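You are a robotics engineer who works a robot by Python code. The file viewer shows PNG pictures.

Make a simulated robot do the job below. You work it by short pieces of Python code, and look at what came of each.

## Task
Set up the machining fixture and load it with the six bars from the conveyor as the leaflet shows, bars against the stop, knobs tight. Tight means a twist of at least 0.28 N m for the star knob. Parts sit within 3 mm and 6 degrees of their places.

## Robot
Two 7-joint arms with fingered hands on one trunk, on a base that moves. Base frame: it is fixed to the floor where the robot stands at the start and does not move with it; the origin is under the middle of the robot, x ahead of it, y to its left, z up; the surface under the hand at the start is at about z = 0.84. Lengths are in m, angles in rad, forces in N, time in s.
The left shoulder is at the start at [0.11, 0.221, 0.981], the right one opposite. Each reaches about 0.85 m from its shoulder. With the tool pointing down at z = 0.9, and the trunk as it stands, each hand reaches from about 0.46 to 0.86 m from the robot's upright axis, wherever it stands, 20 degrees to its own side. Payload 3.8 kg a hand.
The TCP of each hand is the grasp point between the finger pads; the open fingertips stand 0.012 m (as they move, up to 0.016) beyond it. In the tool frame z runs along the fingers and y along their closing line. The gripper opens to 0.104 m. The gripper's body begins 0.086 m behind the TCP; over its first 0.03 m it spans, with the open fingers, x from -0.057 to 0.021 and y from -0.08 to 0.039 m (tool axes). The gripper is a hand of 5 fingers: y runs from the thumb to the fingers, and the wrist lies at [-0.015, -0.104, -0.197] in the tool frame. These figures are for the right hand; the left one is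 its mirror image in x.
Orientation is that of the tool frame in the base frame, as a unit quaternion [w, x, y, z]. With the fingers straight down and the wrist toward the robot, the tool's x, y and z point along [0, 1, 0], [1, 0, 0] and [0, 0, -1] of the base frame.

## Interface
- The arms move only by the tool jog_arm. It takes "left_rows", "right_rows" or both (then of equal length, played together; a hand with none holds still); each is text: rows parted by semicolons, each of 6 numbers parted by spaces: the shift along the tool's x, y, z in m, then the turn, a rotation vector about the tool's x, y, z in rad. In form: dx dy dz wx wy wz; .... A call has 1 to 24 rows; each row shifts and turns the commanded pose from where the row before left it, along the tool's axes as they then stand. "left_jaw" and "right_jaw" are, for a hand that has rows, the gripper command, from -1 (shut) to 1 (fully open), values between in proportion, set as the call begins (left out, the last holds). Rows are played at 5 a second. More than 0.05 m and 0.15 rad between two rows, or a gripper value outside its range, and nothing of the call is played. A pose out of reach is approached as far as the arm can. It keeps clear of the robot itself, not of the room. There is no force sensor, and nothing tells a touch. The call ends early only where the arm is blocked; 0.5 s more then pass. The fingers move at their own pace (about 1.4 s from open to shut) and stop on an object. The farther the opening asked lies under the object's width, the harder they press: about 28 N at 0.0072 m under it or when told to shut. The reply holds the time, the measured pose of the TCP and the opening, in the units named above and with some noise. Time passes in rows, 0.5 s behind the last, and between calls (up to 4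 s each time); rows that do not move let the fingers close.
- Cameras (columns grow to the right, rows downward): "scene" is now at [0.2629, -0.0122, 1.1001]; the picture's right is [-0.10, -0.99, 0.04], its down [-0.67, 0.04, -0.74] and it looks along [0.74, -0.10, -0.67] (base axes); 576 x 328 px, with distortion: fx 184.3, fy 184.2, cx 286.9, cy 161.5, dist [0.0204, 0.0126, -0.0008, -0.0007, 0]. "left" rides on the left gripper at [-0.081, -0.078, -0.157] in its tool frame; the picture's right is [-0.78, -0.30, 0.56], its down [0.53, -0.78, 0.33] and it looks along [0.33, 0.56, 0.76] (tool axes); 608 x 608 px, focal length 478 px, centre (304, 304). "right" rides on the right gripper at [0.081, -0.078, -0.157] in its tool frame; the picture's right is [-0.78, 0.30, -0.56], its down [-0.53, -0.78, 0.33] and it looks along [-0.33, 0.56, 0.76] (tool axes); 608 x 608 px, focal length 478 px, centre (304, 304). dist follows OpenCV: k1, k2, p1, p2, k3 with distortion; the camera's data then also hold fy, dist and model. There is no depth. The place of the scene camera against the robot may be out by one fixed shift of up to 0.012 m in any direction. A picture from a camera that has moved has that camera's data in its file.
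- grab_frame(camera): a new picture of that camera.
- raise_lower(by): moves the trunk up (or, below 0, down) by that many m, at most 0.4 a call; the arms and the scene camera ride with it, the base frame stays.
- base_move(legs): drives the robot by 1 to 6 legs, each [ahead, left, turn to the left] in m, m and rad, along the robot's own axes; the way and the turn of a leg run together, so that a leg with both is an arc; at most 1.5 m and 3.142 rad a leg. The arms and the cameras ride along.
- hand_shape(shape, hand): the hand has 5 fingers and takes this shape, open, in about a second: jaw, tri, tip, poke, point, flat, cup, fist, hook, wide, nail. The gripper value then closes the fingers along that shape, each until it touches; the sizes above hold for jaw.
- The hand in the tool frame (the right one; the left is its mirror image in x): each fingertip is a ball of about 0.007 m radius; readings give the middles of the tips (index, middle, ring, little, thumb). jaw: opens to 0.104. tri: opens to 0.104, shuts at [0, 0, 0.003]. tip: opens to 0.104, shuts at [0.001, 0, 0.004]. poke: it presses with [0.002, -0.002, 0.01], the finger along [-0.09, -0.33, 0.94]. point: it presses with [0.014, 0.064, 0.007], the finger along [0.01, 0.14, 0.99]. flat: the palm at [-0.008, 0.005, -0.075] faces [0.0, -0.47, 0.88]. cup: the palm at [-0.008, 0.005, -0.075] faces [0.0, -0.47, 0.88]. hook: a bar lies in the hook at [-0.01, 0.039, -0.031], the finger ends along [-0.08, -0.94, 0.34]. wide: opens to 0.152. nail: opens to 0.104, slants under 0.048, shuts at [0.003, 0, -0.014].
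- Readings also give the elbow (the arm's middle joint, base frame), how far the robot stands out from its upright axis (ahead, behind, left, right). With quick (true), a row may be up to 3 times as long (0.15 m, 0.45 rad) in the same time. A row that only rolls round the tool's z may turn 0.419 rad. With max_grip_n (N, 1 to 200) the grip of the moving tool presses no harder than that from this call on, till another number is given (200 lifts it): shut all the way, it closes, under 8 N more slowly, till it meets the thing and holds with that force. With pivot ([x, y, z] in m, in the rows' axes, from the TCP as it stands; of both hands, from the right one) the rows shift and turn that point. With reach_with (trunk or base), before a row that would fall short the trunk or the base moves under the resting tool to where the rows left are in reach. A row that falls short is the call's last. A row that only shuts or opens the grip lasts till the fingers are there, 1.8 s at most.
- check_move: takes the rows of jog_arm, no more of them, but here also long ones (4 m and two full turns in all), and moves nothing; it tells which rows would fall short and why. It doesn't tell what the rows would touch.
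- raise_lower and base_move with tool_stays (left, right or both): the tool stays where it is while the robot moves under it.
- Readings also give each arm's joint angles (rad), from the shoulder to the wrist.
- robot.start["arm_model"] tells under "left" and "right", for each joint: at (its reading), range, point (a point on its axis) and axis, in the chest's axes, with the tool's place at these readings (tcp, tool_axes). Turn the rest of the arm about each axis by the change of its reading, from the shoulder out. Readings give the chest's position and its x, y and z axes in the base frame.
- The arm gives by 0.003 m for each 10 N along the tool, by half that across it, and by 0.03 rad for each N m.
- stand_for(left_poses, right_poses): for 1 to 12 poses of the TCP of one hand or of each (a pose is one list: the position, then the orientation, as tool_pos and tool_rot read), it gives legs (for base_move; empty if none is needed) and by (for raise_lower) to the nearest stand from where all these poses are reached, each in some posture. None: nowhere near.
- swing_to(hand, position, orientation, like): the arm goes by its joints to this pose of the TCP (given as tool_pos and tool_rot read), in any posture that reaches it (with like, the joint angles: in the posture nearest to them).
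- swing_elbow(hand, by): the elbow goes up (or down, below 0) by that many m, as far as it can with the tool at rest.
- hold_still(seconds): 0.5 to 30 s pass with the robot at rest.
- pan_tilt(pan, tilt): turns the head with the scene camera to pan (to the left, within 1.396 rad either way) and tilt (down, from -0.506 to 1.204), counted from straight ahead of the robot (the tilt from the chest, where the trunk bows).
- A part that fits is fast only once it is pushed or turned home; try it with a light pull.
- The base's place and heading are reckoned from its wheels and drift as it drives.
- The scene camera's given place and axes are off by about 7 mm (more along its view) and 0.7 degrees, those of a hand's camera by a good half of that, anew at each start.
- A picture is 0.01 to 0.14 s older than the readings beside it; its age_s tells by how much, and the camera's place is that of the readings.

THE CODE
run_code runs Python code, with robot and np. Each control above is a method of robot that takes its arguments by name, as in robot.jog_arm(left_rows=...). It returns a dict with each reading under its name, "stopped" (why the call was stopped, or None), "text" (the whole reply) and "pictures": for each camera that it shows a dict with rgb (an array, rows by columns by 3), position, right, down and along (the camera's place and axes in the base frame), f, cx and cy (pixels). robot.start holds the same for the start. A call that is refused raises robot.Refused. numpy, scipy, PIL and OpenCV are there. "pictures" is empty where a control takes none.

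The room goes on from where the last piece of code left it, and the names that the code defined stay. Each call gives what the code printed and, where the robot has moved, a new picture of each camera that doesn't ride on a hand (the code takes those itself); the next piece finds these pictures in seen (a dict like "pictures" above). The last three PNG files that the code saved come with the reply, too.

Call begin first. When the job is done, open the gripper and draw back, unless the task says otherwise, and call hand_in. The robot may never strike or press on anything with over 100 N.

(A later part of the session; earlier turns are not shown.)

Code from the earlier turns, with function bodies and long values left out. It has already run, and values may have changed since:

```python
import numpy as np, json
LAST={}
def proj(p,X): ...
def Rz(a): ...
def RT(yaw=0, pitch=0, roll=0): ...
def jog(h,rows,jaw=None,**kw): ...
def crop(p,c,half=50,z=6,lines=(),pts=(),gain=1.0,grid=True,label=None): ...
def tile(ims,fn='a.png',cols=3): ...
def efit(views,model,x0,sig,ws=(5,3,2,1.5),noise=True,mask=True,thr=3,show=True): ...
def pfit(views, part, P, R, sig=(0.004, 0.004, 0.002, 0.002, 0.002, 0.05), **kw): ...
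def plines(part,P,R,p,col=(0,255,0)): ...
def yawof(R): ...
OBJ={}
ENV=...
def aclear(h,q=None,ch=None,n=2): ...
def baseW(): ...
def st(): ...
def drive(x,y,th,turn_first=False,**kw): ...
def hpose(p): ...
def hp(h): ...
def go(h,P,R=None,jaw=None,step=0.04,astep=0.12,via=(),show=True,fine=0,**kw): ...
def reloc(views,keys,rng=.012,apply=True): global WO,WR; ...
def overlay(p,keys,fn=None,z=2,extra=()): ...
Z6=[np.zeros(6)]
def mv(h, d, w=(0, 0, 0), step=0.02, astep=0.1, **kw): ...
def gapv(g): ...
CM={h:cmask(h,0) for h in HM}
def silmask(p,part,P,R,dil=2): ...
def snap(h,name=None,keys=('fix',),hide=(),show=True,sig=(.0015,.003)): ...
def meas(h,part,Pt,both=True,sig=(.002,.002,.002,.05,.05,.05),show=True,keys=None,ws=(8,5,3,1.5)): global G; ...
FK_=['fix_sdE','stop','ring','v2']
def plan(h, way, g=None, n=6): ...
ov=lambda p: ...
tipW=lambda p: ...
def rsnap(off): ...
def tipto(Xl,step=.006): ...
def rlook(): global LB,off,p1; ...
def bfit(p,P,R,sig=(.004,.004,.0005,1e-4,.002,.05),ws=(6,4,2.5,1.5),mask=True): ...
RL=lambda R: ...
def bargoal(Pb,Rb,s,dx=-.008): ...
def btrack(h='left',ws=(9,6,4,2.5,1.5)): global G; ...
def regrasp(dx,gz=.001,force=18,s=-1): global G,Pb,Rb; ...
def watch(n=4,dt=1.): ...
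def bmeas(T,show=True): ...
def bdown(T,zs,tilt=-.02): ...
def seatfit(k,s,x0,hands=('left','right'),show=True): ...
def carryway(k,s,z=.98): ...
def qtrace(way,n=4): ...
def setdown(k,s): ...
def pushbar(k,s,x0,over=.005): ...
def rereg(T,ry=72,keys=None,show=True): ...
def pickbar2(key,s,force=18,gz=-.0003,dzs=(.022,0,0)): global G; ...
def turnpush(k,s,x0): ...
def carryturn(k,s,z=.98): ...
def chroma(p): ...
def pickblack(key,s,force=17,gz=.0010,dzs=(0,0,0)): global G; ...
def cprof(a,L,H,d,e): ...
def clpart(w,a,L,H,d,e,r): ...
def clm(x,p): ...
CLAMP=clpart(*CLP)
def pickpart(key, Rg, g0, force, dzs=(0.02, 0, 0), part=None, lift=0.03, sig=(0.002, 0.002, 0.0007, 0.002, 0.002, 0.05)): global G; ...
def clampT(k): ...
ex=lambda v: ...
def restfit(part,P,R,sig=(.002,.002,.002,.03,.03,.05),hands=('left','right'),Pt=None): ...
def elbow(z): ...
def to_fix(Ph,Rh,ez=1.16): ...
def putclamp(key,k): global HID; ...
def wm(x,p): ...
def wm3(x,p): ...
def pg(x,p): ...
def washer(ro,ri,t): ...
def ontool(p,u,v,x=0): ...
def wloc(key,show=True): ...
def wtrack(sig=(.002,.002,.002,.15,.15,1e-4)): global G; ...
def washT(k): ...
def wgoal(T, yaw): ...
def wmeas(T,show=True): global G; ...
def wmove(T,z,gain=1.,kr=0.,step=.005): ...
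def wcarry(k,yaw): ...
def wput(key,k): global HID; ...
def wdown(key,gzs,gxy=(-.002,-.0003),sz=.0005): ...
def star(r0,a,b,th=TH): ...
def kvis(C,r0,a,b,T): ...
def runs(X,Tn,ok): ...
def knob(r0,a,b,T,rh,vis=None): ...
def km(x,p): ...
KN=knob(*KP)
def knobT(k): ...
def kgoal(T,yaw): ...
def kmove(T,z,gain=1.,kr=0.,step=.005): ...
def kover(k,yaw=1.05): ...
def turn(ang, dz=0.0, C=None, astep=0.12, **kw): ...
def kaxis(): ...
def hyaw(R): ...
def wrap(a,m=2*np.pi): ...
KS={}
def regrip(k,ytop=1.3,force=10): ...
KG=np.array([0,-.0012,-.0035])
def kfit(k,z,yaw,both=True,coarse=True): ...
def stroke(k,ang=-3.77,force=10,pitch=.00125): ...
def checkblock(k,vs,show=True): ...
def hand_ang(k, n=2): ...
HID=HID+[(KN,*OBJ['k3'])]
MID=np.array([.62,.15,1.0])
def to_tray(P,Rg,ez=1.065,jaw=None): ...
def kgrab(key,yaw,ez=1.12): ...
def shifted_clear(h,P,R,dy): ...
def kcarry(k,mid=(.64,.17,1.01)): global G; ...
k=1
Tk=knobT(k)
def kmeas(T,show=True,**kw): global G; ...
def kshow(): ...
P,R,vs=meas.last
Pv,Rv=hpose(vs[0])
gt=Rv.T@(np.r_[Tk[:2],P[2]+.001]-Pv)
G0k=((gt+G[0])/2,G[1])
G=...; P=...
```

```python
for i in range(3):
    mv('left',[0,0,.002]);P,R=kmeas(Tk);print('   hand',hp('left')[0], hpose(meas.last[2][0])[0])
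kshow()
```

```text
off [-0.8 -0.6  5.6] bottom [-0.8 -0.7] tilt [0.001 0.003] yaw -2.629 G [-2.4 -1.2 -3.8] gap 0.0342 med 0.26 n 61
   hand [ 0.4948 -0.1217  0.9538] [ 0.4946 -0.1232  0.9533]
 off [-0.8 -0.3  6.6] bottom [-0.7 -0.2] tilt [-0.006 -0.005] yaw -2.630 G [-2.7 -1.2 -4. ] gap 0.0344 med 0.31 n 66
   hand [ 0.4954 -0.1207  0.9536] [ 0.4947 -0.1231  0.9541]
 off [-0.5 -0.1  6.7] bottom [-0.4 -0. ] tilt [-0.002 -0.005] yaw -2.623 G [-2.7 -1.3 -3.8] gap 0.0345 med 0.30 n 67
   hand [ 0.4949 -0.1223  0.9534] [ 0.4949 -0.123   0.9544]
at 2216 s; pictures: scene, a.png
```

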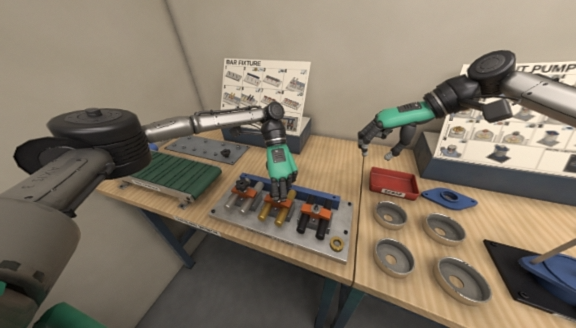

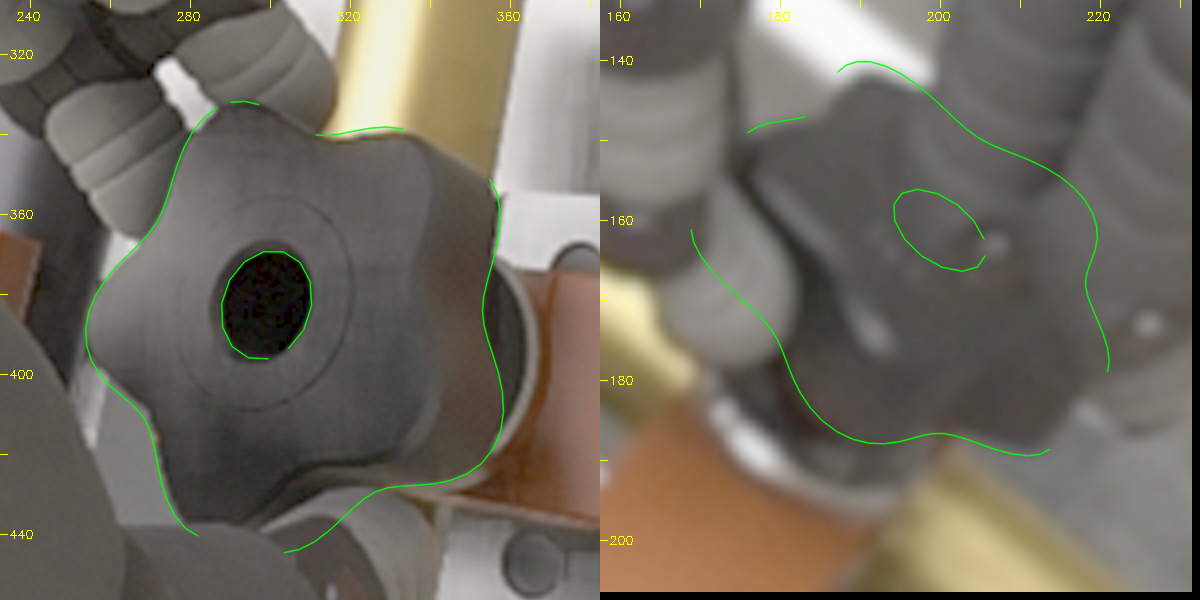

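```python
mv('left',[0,0,-.002]);ky=yawof(R);jog('left',Z6,jaw=gapv(.060),max_grip_n=200)
z,ky,P,v=kfit(k,.0065,ky);KS[k]=(z,ky);print(KS[k],np.round((P-Tk)*1e3,1));TOT=3.6
for i in range(2):
    z1,sl=stroke(k);TOT+=3.77
    if abs(sl)>.15:break
kshow();print(TOT)
```

```text
(np.float64(0.005132835716788242), np.float64(-2.6408698946481497)) [-0.9 -1.1  5.1]
 stroke from 1.13: z 7.4 -> 5.6  slip 0.082 gap 0.0329 med 0.30 n 106 None [-0.7 -0.4]
 stroke from 1.21: z 5.6 -> 4.8  slip 0.105 gap 0.0365 med 0.38 n 104 None [-0.6 -0.2]
11.14
at 2253 s; pictures: scene, a.png
```

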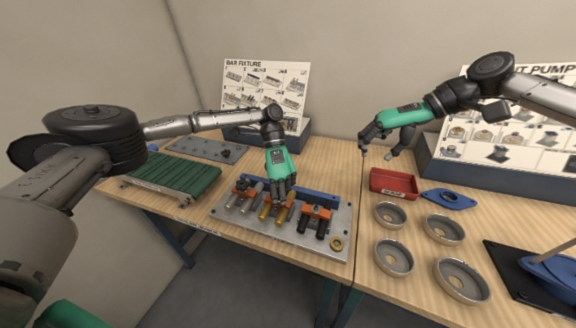

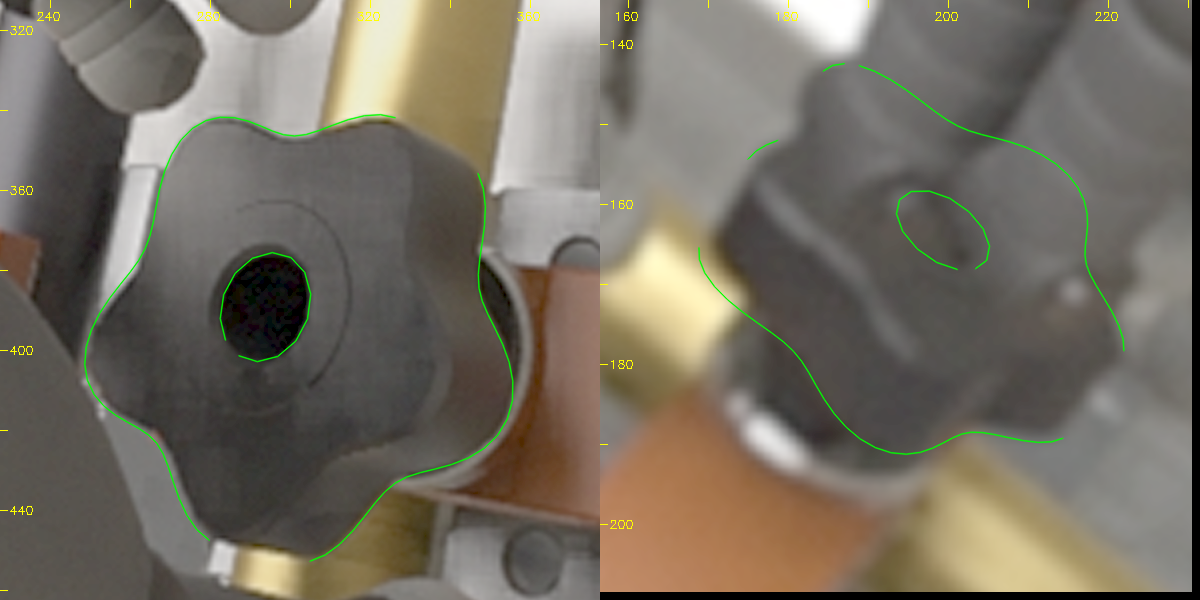

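```python
for i in range(2):
    z1,sl=stroke(k);TOT+=3.77
    if abs(sl)>.2:break
kshow();print(TOT)
```

```text
stroke from 1.30: z 4.7 -> 4.1  slip 0.084 gap 0.0348 med 0.33 n 90 None [-0.9  0. ]
 stroke from 1.37: z 3.9 -> 3.3  slip -0.002 gap 0.0344 med 0.37 n 91 None [-0.6  0.1]
18.68
at 2290 s; pictures: scene, a.png
```

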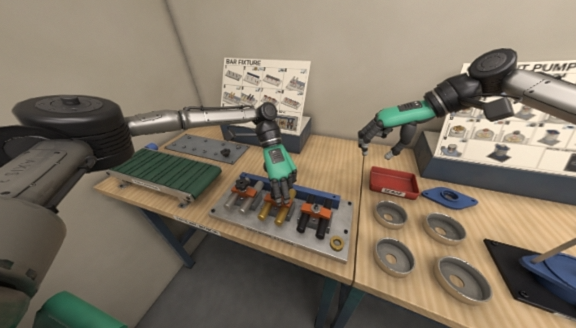

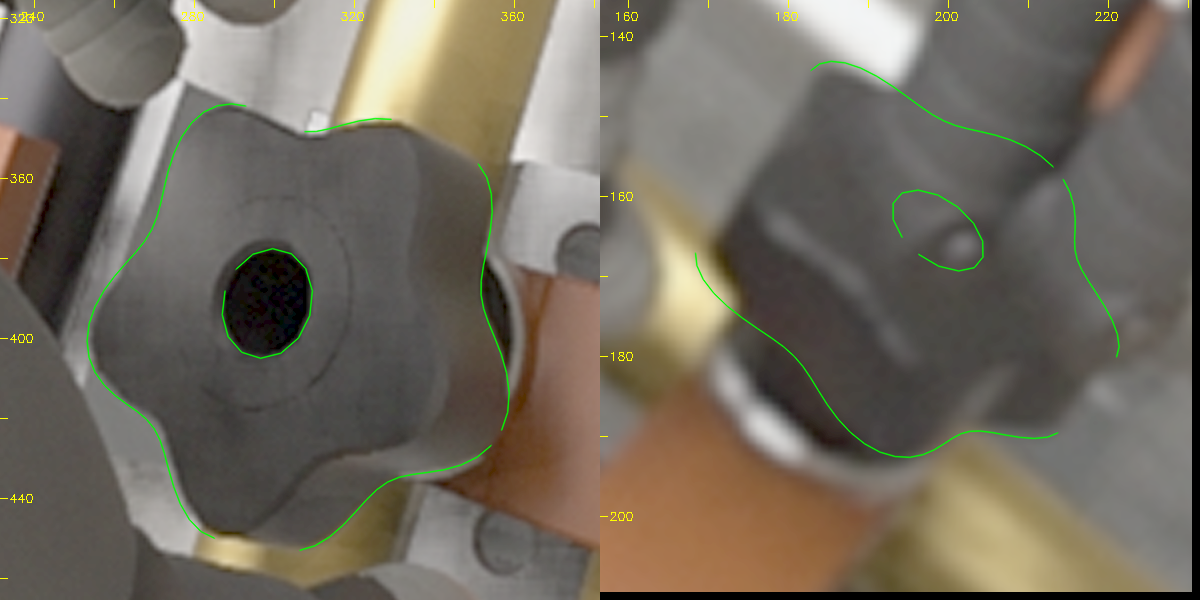

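```python
def substroke(k,total=3.6,da=.3,force=12,pitch=.00125):
    global TOT
    yt=regrip(k,ytop=1.5,force=force);z,ky=KS[k];z,ky,P,v=kfit(k,z,ky,both=False,coarse=False);rel0=wrap(hyaw(hpose(v)[1])-ky);log=[];stuck=False
    for i in range(int(round(total/da))):
        Ph,Rh=hp('left');r=turn(-da,-da/(2*np.pi)*pitch,Ph+Rh@KG,astep=.1)
        z1,k1,P,v=kfit(k,z-da/(2*np.pi)*pitch,ky-da,both=False);lag=wrap(hyaw(hpose(v)[1])-k1-rel0);TOT+=ky-k1
        log.append('%.2f/%.2f/%.1f'%(ky-k1,lag,LAST['left_finger_gap']*1e3));d=ky-k1;ky=k1;z=z-da/(2*np.pi)*pitch
        if d<da-.1 or r.get('stopped') or LAST['left_finger_gap']<.030:stuck=True;break
    print(' from %.2f:'%yt,' '.join(log));KS[k]=(z,ky);kshow1=meas.last
    if not stuck:
        jog('left',Z6,jaw=gapv(.060),max_grip_n=200);z,ky,P,v=kfit(k,z,ky);KS[k]=(z,ky)
    print(' z %.1f TOT %.1f stuck'%(z*1e3,TOT),stuck);return stuck
s_=substroke(k);kshow()
```

```text
from 1.37: 0.31/0.00/34.0 0.30/-0.00/33.8 0.30/-0.00/34.0 0.31/0.01/34.0 0.29/-0.01/34.0 0.30/-0.01/33.9 0.31/-0.00/33.9 0.31/0.01/33.4 0.30/0.01/33.4 0.31/0.02/33.6 0.30/0.02/32.9 0.29/0.02/32.8
 z 2.4 TOT 22.3 stuck False
at 2314 s; pictures: scene, a.png
```

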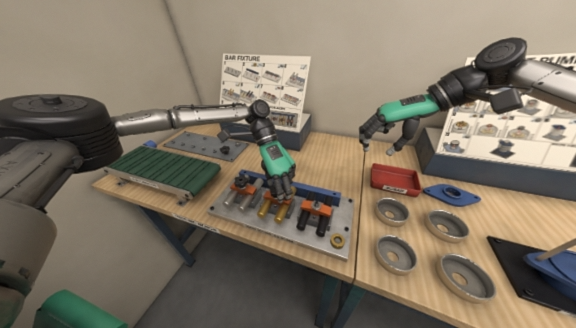

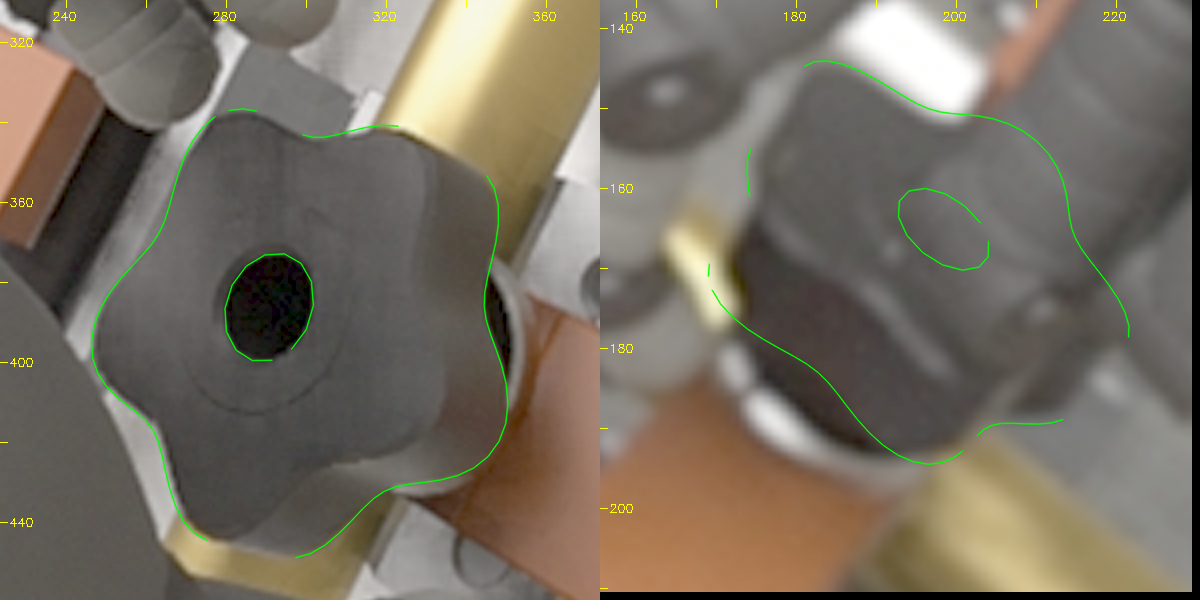

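```python
s_=substroke(k);kshow()
```

```text
from 0.26: 0.29/-0.01/35.8 0.28/-0.04/36.5 0.30/-0.03/36.3 0.29/-0.04/36.3 0.27/-0.07/35.2 0.32/-0.05/35.2 0.29/-0.05/35.2 0.24/-0.11/35.2 0.37/-0.04/35.6 0.24/-0.10/35.6 0.29/-0.11/35.7 0.28/-0.13/35.8
 z 1.9 TOT 25.8 stuck False
at 2336 s; pictures: scene, a.png
```

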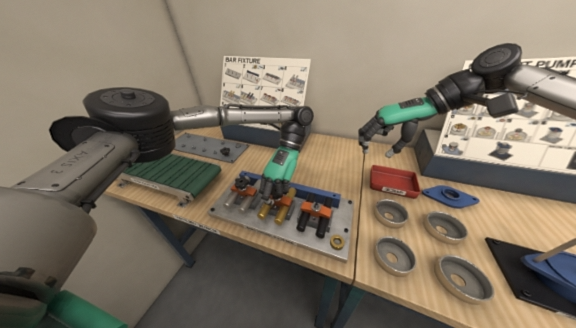

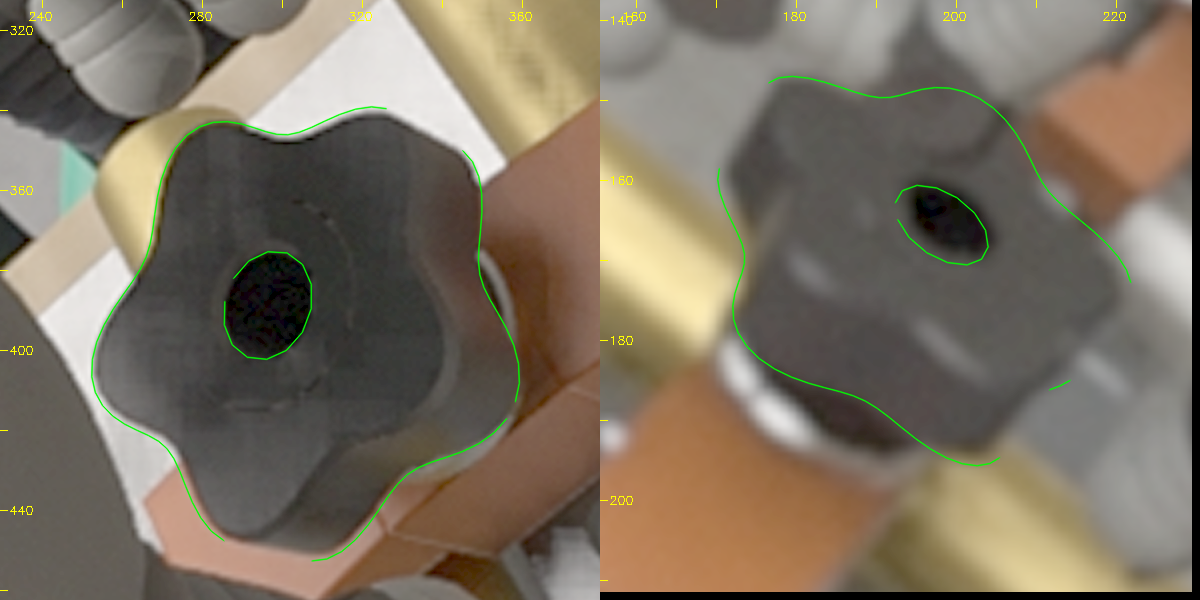

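```python
print(LAST['left_joint angles'],aclear('left'));s_=substroke(k,total=3.0);kshow();print(LAST['left_joint angles'])
```

```text
[1.719, 0.562, -1.869, 1.302, 2.028, -1.904, -2.601] [('stud2', 180), ('knob0', 181)]
 from 0.58: 0.18/-0.12/35.1
 z -0.4 TOT 25.9 stuck True
[1.834, 1.059, -2.0, 2.218, 0.81, -1.281, 1.628]
at 2346 s; pictures: scene, a.png
```

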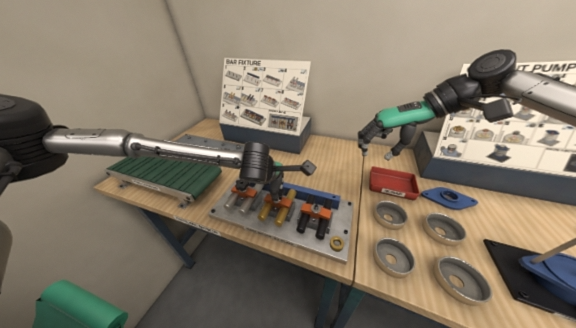

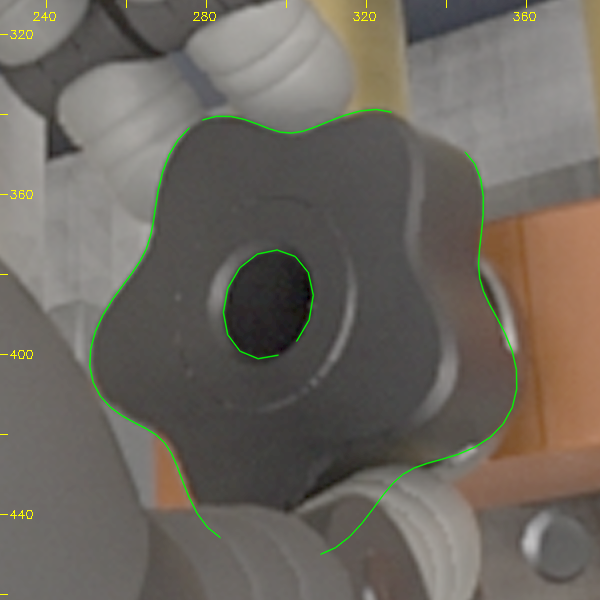

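```python
KS[k]=(.0015,KS[k][1]);a0=hand_ang(k);print(np.round(a0,3))
for i in range(3):
    Ph,Rh=hp('left');turn(-.07,0,Ph+Rh@KG,astep=.035);a=hand_ang(k);print(' hand %.3f raw %.3f knob %.3f'%tuple(wrap(a[:3]-a0[:3])),LAST['left_finger_gap'])
    if wrap(a[0]-a0[0])-wrap(a[2]-a0[2])<-.09:break
```

```text
[  0.281   0.281 -24.743   0.497  -0.119   0.948]
 hand -0.065 raw -0.069 knob -0.078 0.0351
 hand -0.129 raw -0.135 knob -0.151 0.0355
 hand -0.209 raw -0.210 knob -0.222 0.0355
at 2349 s; pictures: scene
```

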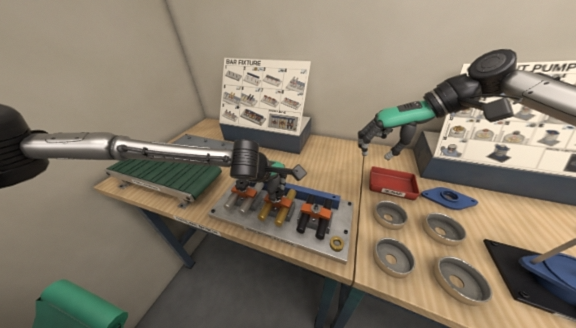

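```python
def creep(k,da=.15,nmax=16,lagmax=.08):
    global TOT
    a0=hand_ang(k);log=[];ap=a0
    for i in range(nmax):
        Ph,Rh=hp('left');r=turn(-da,-da/(2*np.pi)*.00125,Ph+Rh@KG,astep=.05);KS[k]=(KS[k][0],KS[k][1]-da*.6);a=hand_ang(k,n=1);d=wrap(a[:3]-a0[:3]);lag=wrap(d[0]-d[2]);dk=wrap(ap[2]-a[2]);TOT+=dk;ap=a
        log.append('%.2f/%.3f/%.1f'%(dk,lag,LAST['left_finger_gap']*1e3))
        if lag<-lagmax and dk<da*.7 or dk<da*.45 or r.get('stopped') or LAST['left_finger_gap']<.030:print(' '.join(log),'STOP yaw %.2f'%a[0]);return True
        if -3.1<wrap(a[0])<-2.6:break
    print(' '.join(log),'yaw %.2f'%a[0]);return False
s_=creep(k);print(TOT);kfit(k,.0015,KS[k][1],coarse=False);print(np.round((meas.last[0]-Tk)*1e3,1));kshow()
```

```text
0.13/-0.014/35.5 0.11/-0.053/35.2 0.11/-0.086/35.1 0.09/-0.140/35.1 STOP yaw -0.52
26.39794951570983
[ 0. -0.  1.]
at 2352 s; pictures: scene, a.png
```

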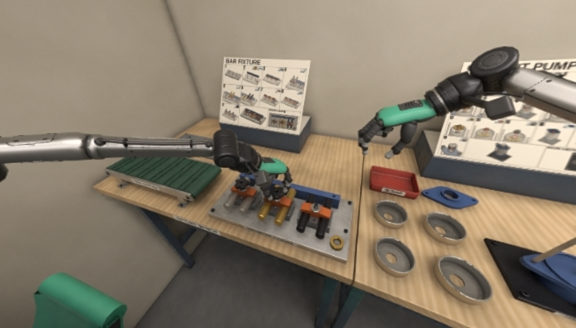

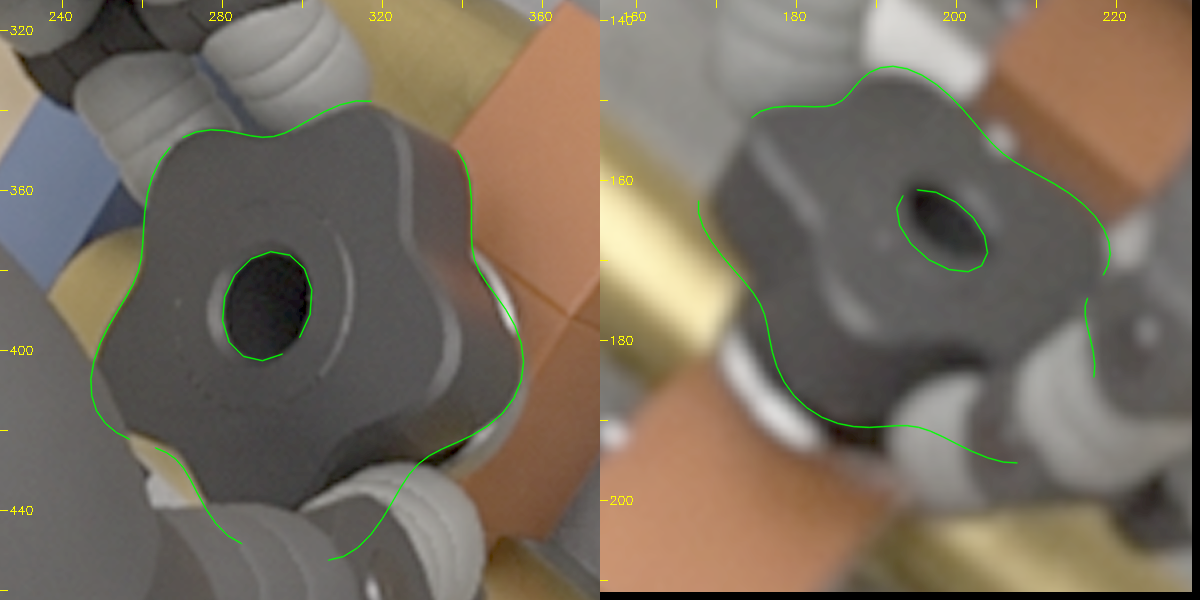

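```python
jog('left',Z6,jaw=gapv(.060),max_grip_n=200);z,ky,P,v=kfit(k,.0012,KS[k][1]);KS[k]=(z,ky);print(KS[k])
def tighten(k,n=5,da=.06):
    global a0,CM
    for i in range(n):
        Ph,Rh=hp('left');turn(-da,0,Ph+Rh@KG,astep=.03);CM+=da;a=hand_ang(k,n=3);d=wrap(a[:3]-a0[:3])
        print(' cmd %.3f hand %.3f raw %.3f knob %.3f | arm lag %.3f / %.3f grip slip %.3f'%(-CM,d[0],d[1],d[2],CM+d[0],CM+d[1],d[2]-d[0]),LAST['left_finger_gap'])
        if d[2]-d[0]>.22 or LAST['left_finger_gap']<.030:break
    return a
yt=regrip(k,ytop=.6,force=22);print(yt);a0=hand_ang(k,n=3);CM=0;a=tighten(k,5)
```

```text
(np.float64(0.0013385872225135653), np.float64(-25.43403903426638))
-0.3012978055480353
 cmd -0.060 hand -0.056 raw -0.058 knob 0.000 | arm lag 0.004 / 0.002 grip slip 0.056 0.032
 cmd -0.120 hand -0.110 raw -0.111 knob -0.003 | arm lag 0.010 / 0.009 grip slip 0.107 0.0312
 cmd -0.180 hand -0.168 raw -0.169 knob -0.023 | arm lag 0.012 / 0.011 grip slip 0.145 0.0312
 cmd -0.240 hand -0.225 raw -0.225 knob -0.093 | arm lag 0.015 / 0.015 grip slip 0.132 0.0307
 cmd -0.300 hand -0.288 raw -0.290 knob -0.169 | arm lag 0.012 / 0.010 grip slip 0.119 0.0306
at 2361 s; pictures: scene
```

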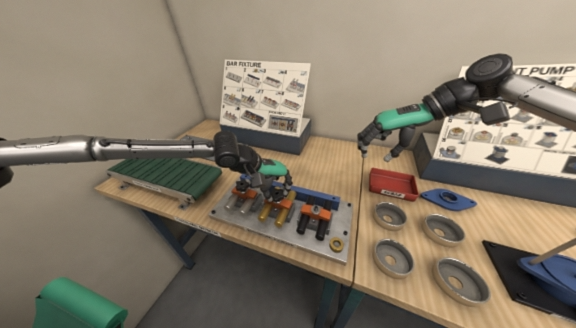

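```python
print(LAST['left_fingertips']);kfit(k,.0012,KS[k][1],coarse=False);m1=meas.last;print(np.round((m1[0]-Tk)*1e3,1))
a=tighten(k,2);kfit(k,.0012,KS[k][1],coarse=False);m2=meas.last;print(LAST['left_fingertips'])
tile([crop(m[2][0],proj(m[2][0],m[0][None])[0]+[10,0],100,3,gain=2) for m in(m1,m2)])
```

```text
[[-0.0091, 0.0236, 0.0038], [0.0093, 0.0231, 0.0041], [0.0249, -0.0036, -0.0663], [0.0368, -0.0047, -0.0694], [-0.0018, -0.0274, 0.0027]]
[0.  0.2 1.1]
 cmd -0.360 hand -0.342 raw -0.343 knob -0.221 | arm lag 0.018 / 0.017 grip slip 0.121 0.0306
 cmd -0.420 hand -0.404 raw -0.405 knob -0.277 | arm lag 0.016 / 0.015 grip slip 0.127 0.0306
[[-0.0091, 0.0236, 0.0038], [0.0093, 0.0231, 0.0041], [0.0249, -0.0036, -0.0663], [0.0368, -0.0047, -0.0694], [-0.0018, -0.0274, 0.0027]]
at 2363 s; pictures: scene, a.png
```

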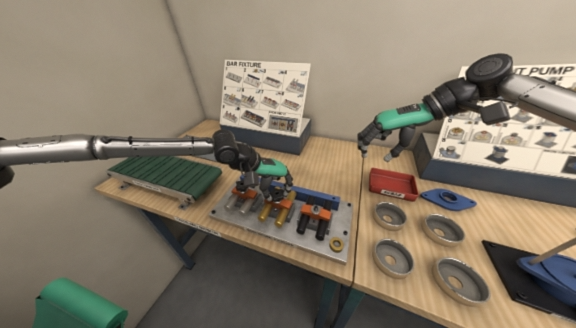

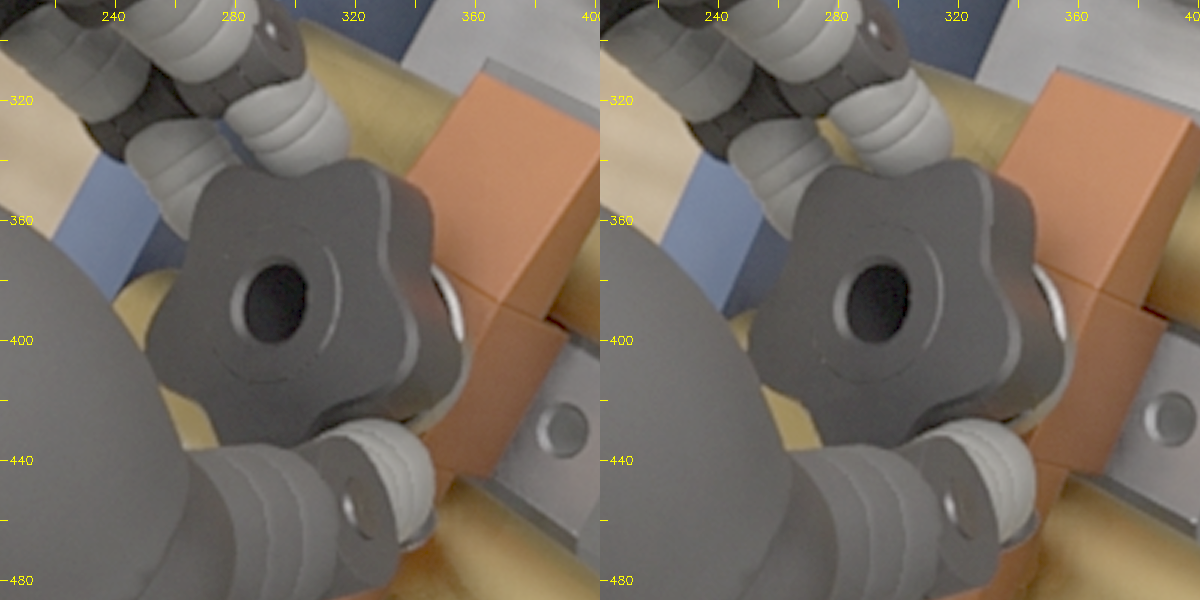

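```python
def springback(k):
    b=hand_ang(k,n=6);jog('left',Z6,jaw=gapv(.060),max_grip_n=200);jog('left',Z6);c=hand_ang(k,n=6);d=wrap(c[:3]-b[:3])
    print(' spring-back hand %.4f raw %.4f knob %.4f -> %.2f / %.2f N m'%(*d,-d[0]/.03,-d[1]/.03),np.round((c[3:]-b[3:])*1e3,1));return d
d=springback(k);z,ky,P,v=kfit(k,.0012,KS[k][1],coarse=False);KS[k]=(z,ky);print(KS[k])
```

```text
spring-back hand -0.0127 raw -0.0135 knob 0.0031 -> 0.42 / 0.45 N m [0.6 0.1 0.3]
(np.float64(0.0012347964167422898), np.float64(-25.70859987549508))
at 2365 s; pictures: scene
```

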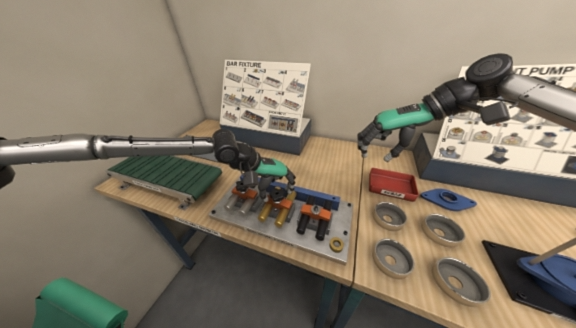

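```python
mv('left',[0,0,.045],step=.01);HID.append((KN,Tk+[0,0,.0012],Rz(KS[k][1])))
vs=[snap(h,keys=FK_,hide=HID,show=False) for h in('left','right')];cl=checkblock(k,vs);checkblock(0,vs)
tile([crop(v,proj(v,clampT(k)[None])[0],r_,zz,plines(CLAMP,*cl,v),gain=1.3) for v,r_,zz in zip(vs,(200,100),(1.5,3))]);st()
```

```text
clamp 1 [-0.2 -0.4  1.1] tilt [ 0.01  -0.018] yaw -0.6 deg med 0.23 n 103
  bar 1 [ 0.6  0.2 -0.3] [ 1.     0.001 -0.003] n 55
  bar -1 [ 0.5 -0.   0.4] [ 1.    -0.004  0.001] n 68
 clamp 0 [ 0.6 -0.5 -0.1] tilt [ 0.012 -0.005] yaw -0.4 deg med 0.23 n 70
  bar 1 [ 1.   1.2 -0. ] [ 1.    -0.001 -0.003] n 21
  bar -1 [ 0.9 -0.6  0.5] [ 1.    -0.007 -0.   ] n 24
Traceback (most recent call last):
  File "code288", line 3, in <module>
    tile([crop(v,proj(v,clampT(k)[None])[0],r_,zz,plines(CLAMP,*cl,v),gain=1.3) for v,r_,zz in zip(vs,(200,100),(1.5,3))]);st()
          ~~~~^^^^^^^^^^^^^^^^^^^^^^^^^^^^^^^^^^^^^^^^^^^^^^^^^^^^^^^^^^^^^^^^^
  File "code19", line 16, in crop
    im=cv2.warpAffine(p['rgb'],M,(2*half*z,2*half*z),flags=cv2.INTER_CUBIC)
cv2.error: OpenCV(4.12.0) :-1: error: (-5:Bad argument) in function 'warpAffine'
> Overload resolution failed:
>  - Can't parse 'dsize'. Sequence item with index 0 has a wrong type
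>  - Can't parse 'dsize'. Sequence item with index 0 has a wrong type
at 2367 s; pictures: scene
```

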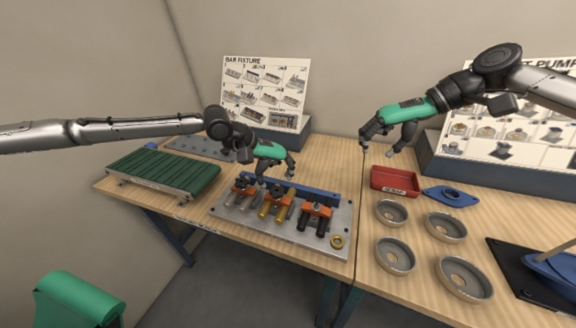

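```python
tile([crop(v,proj(v,clampT(k)[None])[0],r_,zz,plines(CLAMP,*cl,v),gain=1.3) for v,r_,zz in zip(vs,(150,100),(2,3))]);st()
print(ENV.keys(),ENV.get('knob0'))
```

```text
left [ 0.4945 -0.1214  0.9927] z [-0.0022 -0.0039 -1.    ] gap 0.0594 q [1.96, 1.279, -1.969, 2.1, 1.529, -0.798, 0.117] elb [0.1814 0.1774 1.2323] [('knob0', 196), ('stud1', 217)] [('stud2', 52), ('bars', 72)]
right [ 0.5921 -0.3592  1.0802] z [-0.0126  0.1728 -0.9849] gap 0.0402 q [1.576, 0.51, -1.292, 1.154, 2.115, -1.339, -1.058] elb [ 0.3365 -0.6583  1.1965] [('pump', 84), ('table', 281)] [('stop', 170), ('bars', 174)]
base [ 0.0385 -0.3155 -0.0001] chest [ 0.0306 -0.3182  1.2124] pitch 0.080 trunk [-0.285, 0.172] out [0.634, 0.381, 0.564, 0.414] t 2366.5
dict_keys(['table', 'stand', 'back', 'lwall', 'conv', 'plate', 'stud1', 'stud2', 'stud3', 'stop', 'pump', 'motor', 'bars', 'knob0']) ([0.471, -0.024, 0.92], [0.519, 0.024, 0.954])
at 2367 s; pictures: a.png
```

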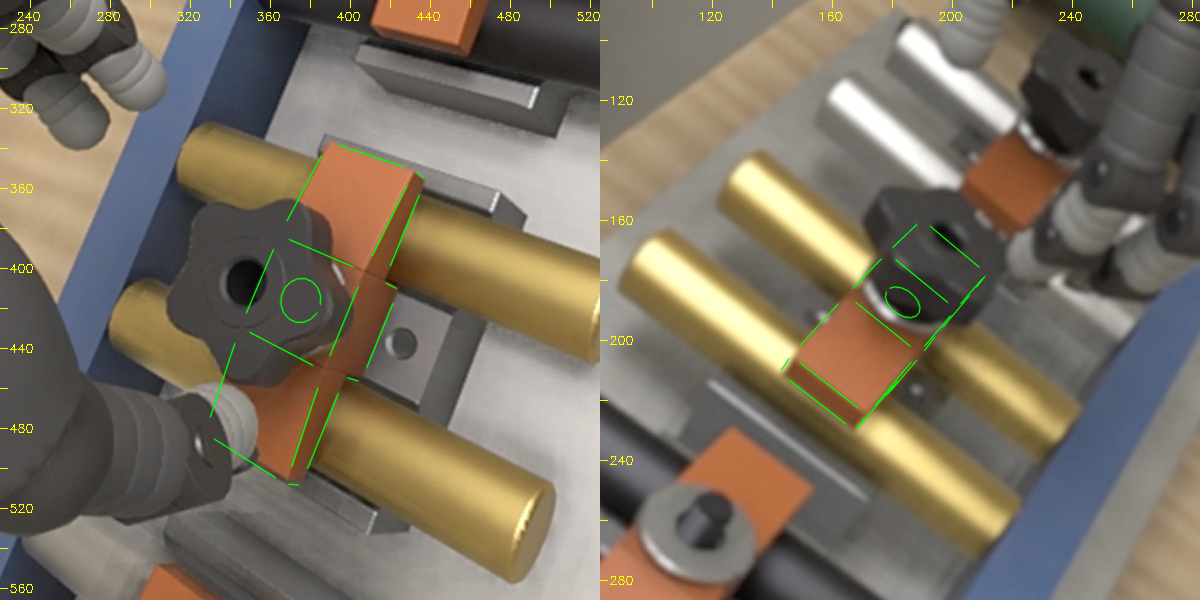

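```python
ENV['knob1']=([.471,-.144,.92],[.519,-.096,.954])
mv('left',[0,0,.02]);elbow(1.18);way=[(np.array([.60,.035,1.015]),RT(0))];plan('left',way);qtrace(way)
go('left',*way[0],step=.03);elbow(1.16);drive(.04,-.20,0);st()
```

```text
plan q [ 1.39  1.25 -1.26  1.72  1.19 -1.07  0.54] err 0.0000 [('knob0', 50), ('knob1', 52), ('stud1', 70), ('stud2', 75)] | every row is in reach
   q [ 1.39  1.25 -1.26  1.73  1.19 -1.07  0.54] e 0.000
left at [0.5995 0.0345 1.0155] err [-0.5 -0.5  0.5] [ 0.26 -0.31 -0.03] gap 0.0594 q [1.354, 1.246, -1.22, 1.735, 1.171, -1.084, 0.538] [('knob0', 215), ('stud1', 233)]
left [0.601  0.1475 1.0163] z [ 0.0034  0.0049 -1.    ] gap 0.0594 q [1.15, 1.211, -0.972, 1.735, 1.121, -1.145, 0.508] elb [0.1926 0.2883 1.165 ] [('conv', 238), ('knob0', 248)] [('conv', 88), ('stop', 130)]
right [ 0.5931 -0.2471  1.0785] z [-0.0161  0.1781 -0.9839] gap 0.0402 q [1.566, 0.508, -1.292, 1.147, 2.117, -1.337, -1.066] elb [ 0.3346 -0.541   1.1979] [('pump', 139), ('table', 281)] [('knob1', 152), ('stud3', 156)]
base [ 0.0422 -0.2003 -0.0051] chest [ 0.0313 -0.2033  1.2148] pitch 0.077 trunk [-0.287, 0.17] out [0.635, 0.382, 0.554, 0.416] t 2372.8
at 2373 s; pictures: scene
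```

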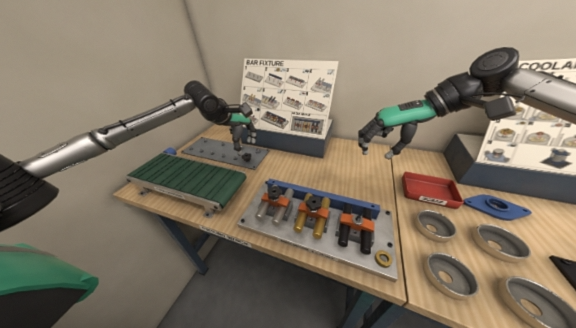

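```python
vs=[snap(h,keys=()) for h in('left','right')]
for a in vs:
    for hd in HID:a['occ']|=silmask(a,*hd,4)
reloc(vs,FK_);print(baseW());P,R=OBJ['k1'];print(P,yawof(R))
P1,R1=pfit([vs[0]],KN,P,R,sig=(.003,.003,.0007,.002,.002,.04),ws=(9,6,4,2.5,1.5),noise=False,show=False);print(P1,yawof(R1),np.median(np.abs(efit.r)),len(efit.r))
tile([overlay(a,FK_,z=1) for a in vs]+[crop(vs[0],proj(vs[0],P1[None])[0],75,4,plines(KN,P1,R1,vs[0]),gain=1.5)])
Rg=RT(yawof(R1));way=[(MID,RT(0)),(np.r_[P1[0]-.02,P1[1]-.02,.975],Rg),(P1+[0,0,.04],Rg),(P1-[0,0,.003],Rg)];plan('left',way,g=.058);qtrace(way)
```

```text
fit [0.0007 0.0024 0.0001 0.0011] sd*1e3 [0.43 0.4  0.36 0.92] n 249 med px 0.20 inl 0.86
[ 0.0414 -0.2022 -0.0062]
[0.7063 0.2289 0.8811] 0.6957910148835447
[0.7079 0.2316 0.8809] 0.6944962289846366 0.1449399032625585 70
 plan q [ 1.18  0.71 -1.09  0.88  0.68 -1.06  0.97] err 0.0000 [('table', 23), ('conv', 66), ('stand', 76), ('leaf', 76)] | every row is in reach
   q [ 1.15  1.15 -0.99  1.63  1.11 -1.12  0.47] e 0.000
   q [ 1.26  0.85 -1.05  1.19  0.72 -1.31  1.01] e 0.000
   q [ 1.23  0.75 -1.07  0.96  0.7  -1.15  0.95] e 0.000
   q [ 1.18  0.71 -1.09  0.88  0.68 -1.06  0.97] e 0.000
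at 2373 s; pictures: scene, a.png
```

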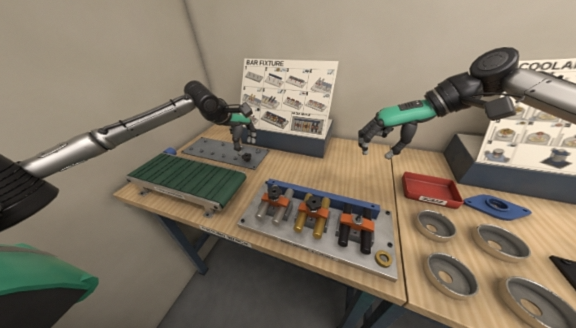

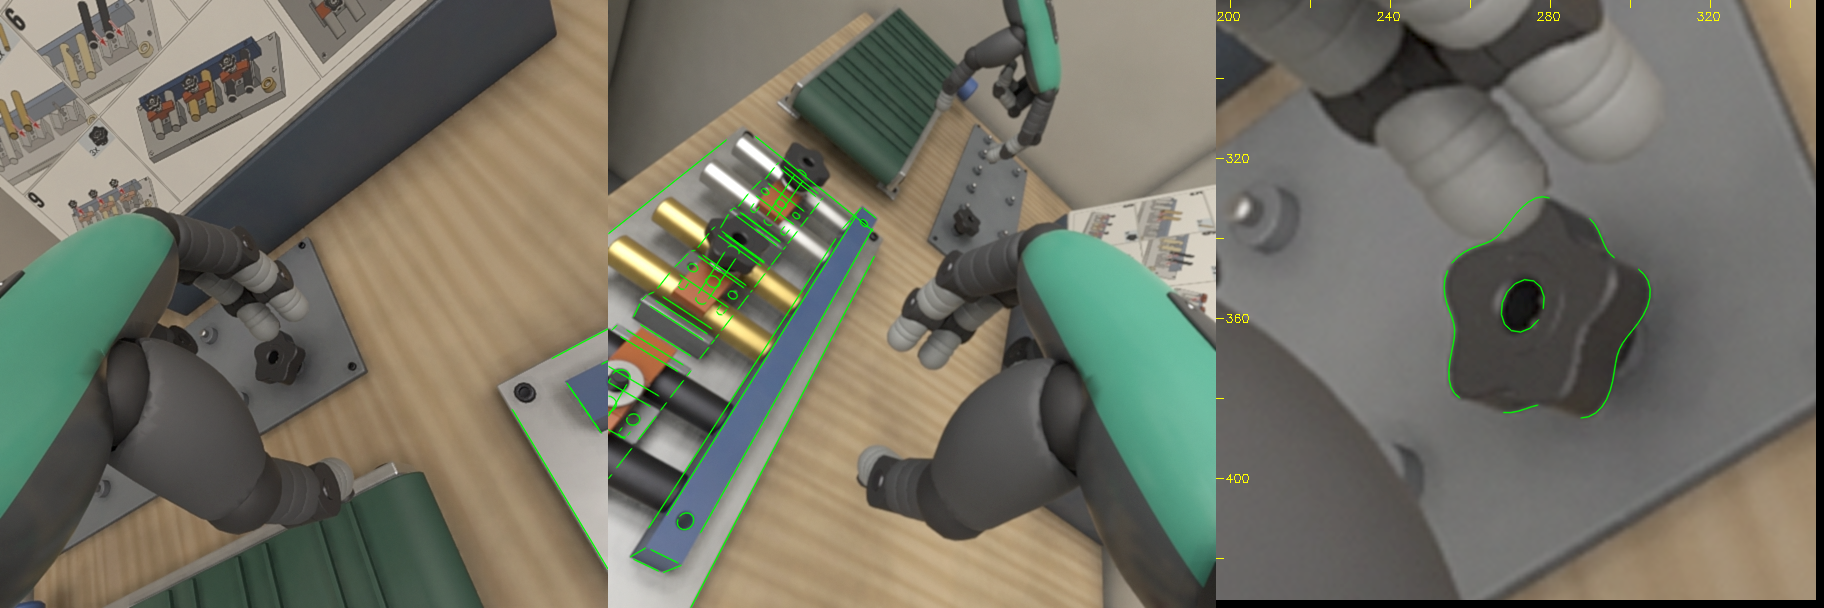

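```python
OBJ['k1']=(P1,R1);kgrab('k1',0.695);st()
```

```text
plan q [ 1.07  0.66 -0.82  0.9   0.51 -1.12  0.89] err 0.0000 [('table', 23), ('conv', 65), ('stand', 76), ('leaf', 76)] | every row is in reach
left at [0.7073 0.2337 0.9212] err [-0.6  2.   0.3] [-0.04  0.19 -0.32] gap 0.0579 q [1.1, 0.686, -0.777, 0.976, 0.518, -1.213, 0.857] [('conv', 148), ('knob0', 178)]
  at [0.7045 0.2317 0.8809] yaw 0.697 med 0.15 n 86 move [ -2.   -1.3 -25.3]
  at [0.7055 0.231  0.8814] yaw 0.697 med 0.13 n 80 move [ -0.3  -0.7 -17.5]
  at [0.7063 0.2295 0.8811] yaw 0.697 med 0.13 n 61 move [ 0.4  0.7 -0.3]
gap 0.0373 [[-0.0084, 0.0252, 0.0041], [0.0092, 0.0241, 0.0043], [0.025, -0.0069, -0.0584], [0.0365, -0.008, -0.0636], [-0.0001, -0.0272, 0.0027]]
 G [ 0.7 -0.8 -3.9] tilt [ 0.001 -0.001] yaw 0.702 z 0.8827 gap 0.0373 med 0.13 n 38
 G [ 1.2 -0.9 -3.7] tilt [0.009 0.002] yaw 0.696 z 0.9061 gap 0.0348 med 0.11 n 41
[[-0.0077, 0.0237, 0.0035], [0.0088, 0.0234, 0.0044], [0.025, -0.0047, -0.065], [0.0368, -0.0059, -0.07], [-0.0001, -0.0272, 0.0027]]
left [0.7053 0.2312 0.901 ] z [-0.0019  0.0005 -1.    ] gap 0.0348 q [1.068, 0.67, -0.77, 0.962, 0.492, -1.187, 0.88] elb [0.2889 0.1834 1.0965] [('conv', 135), ('knob0', 165)] [('table', 46), ('conv', 81)]
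right [ 0.5932 -0.2457  1.0787] z [-0.0153  0.1762 -0.9842] gap 0.0402 q [1.566, 0.508, -1.292, 1.147, 2.119, -1.337, -1.066] elb [ 0.3355 -0.5432  1.2002] [('pump', 140), ('table', 281)] [('knob1', 152), ('stud3', 157)]
base [ 0.0413 -0.2021 -0.0042] chest [ 0.0311 -0.2019  1.2147] pitch 0.077 trunk [-0.287, 0.17] out [0.714, 0.382, 0.499, 0.413] t 2383.6
at 2384 s; pictures: scene, a.png
```

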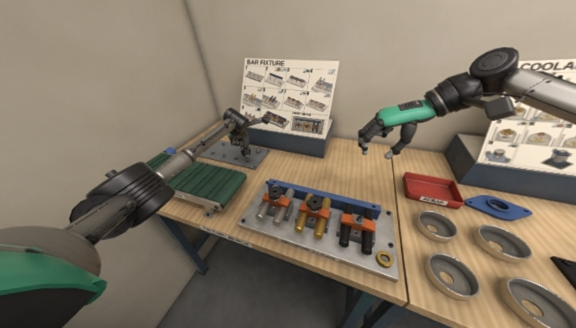

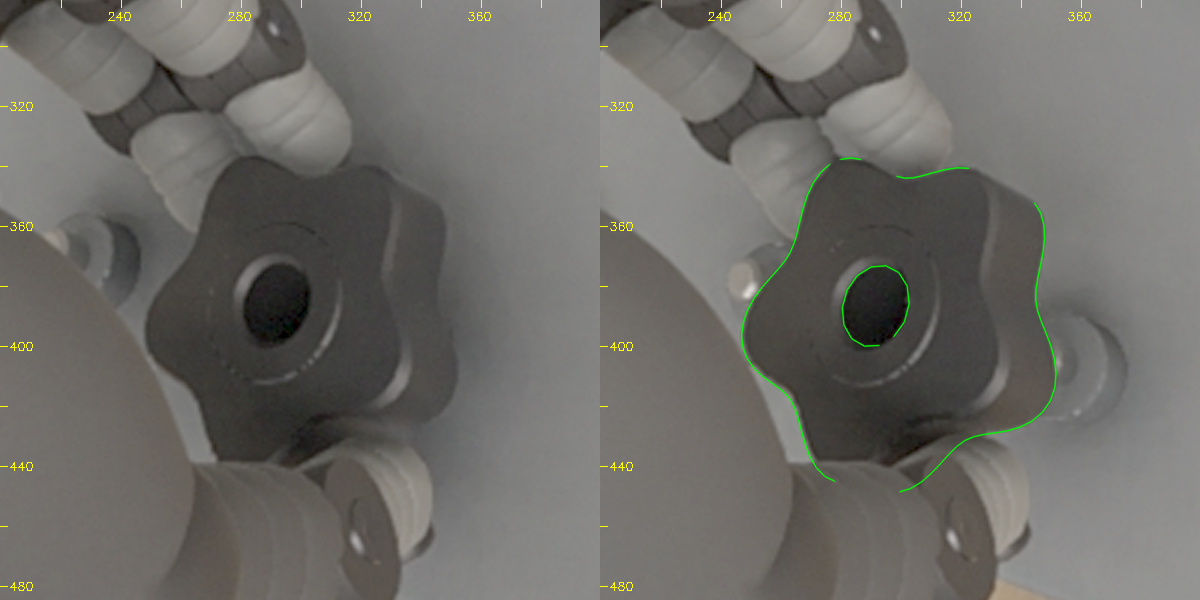

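```python
print(shifted_clear('right',*hp('right'),-.245))
k=2;kcarry(2);st()
```

```text
(array([ 1.57,  0.51, -1.29,  1.15,  2.12, -1.34, -1.07]), 0.0, [('pump', 81), ('knob1', 151), ('stud3', 156)])
 observer right [ 0.5925 -0.4588  1.0789] [('pump', 149), ('stop', 198)] [('pump', 79), ('table', 281)] [ 2. -3. -1.]
fit [ 0.001  -0.0022  0.0002 -0.0039] sd*1e3 [0.43 0.47 0.35 0.76] n 312 med px 0.22 inl 0.81
base [ 0.0405 -0.444  -0.0033] [1.445, 1.155, -1.325, 1.529, 1.232, -1.025, 0.428] [('knob0', 205), ('knob1', 210)] [('pump', 78), ('table', 281)]
 G [ 1.4 -0.7 -3.5] tilt [0.006 0.011] yaw -0.013 z 1.0143 gap 0.0348 med 0.08 n 44
left [ 0.6356 -0.0689  1.0089] z [ 0.0044 -0.0006 -1.    ] gap 0.0348 q [1.445, 1.155, -1.325, 1.529, 1.232, -1.025, 0.428] elb [0.211  0.0329 1.1931] [('knob0', 205), ('knob1', 210)] [('stop', 95), ('knob1', 100)]
right [ 0.5931 -0.46    1.0785] z [-0.0159  0.1762 -0.9842] gap 0.0402 q [1.569, 0.445, -1.29, 1.112, 2.098, -1.319, -1.045] elb [ 0.3432 -0.7637  1.1992] [('pump', 78), ('table', 281)] [('pump', 147), ('stop', 211)]
base [ 0.0405 -0.444  -0.0033] chest [ 0.0294 -0.4427  1.2149] pitch 0.077 trunk [-0.287, 0.17] out [0.658, 0.382, 0.542, 0.397] t 2390.3
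at 2390 s; pictures: scene, a.png
```

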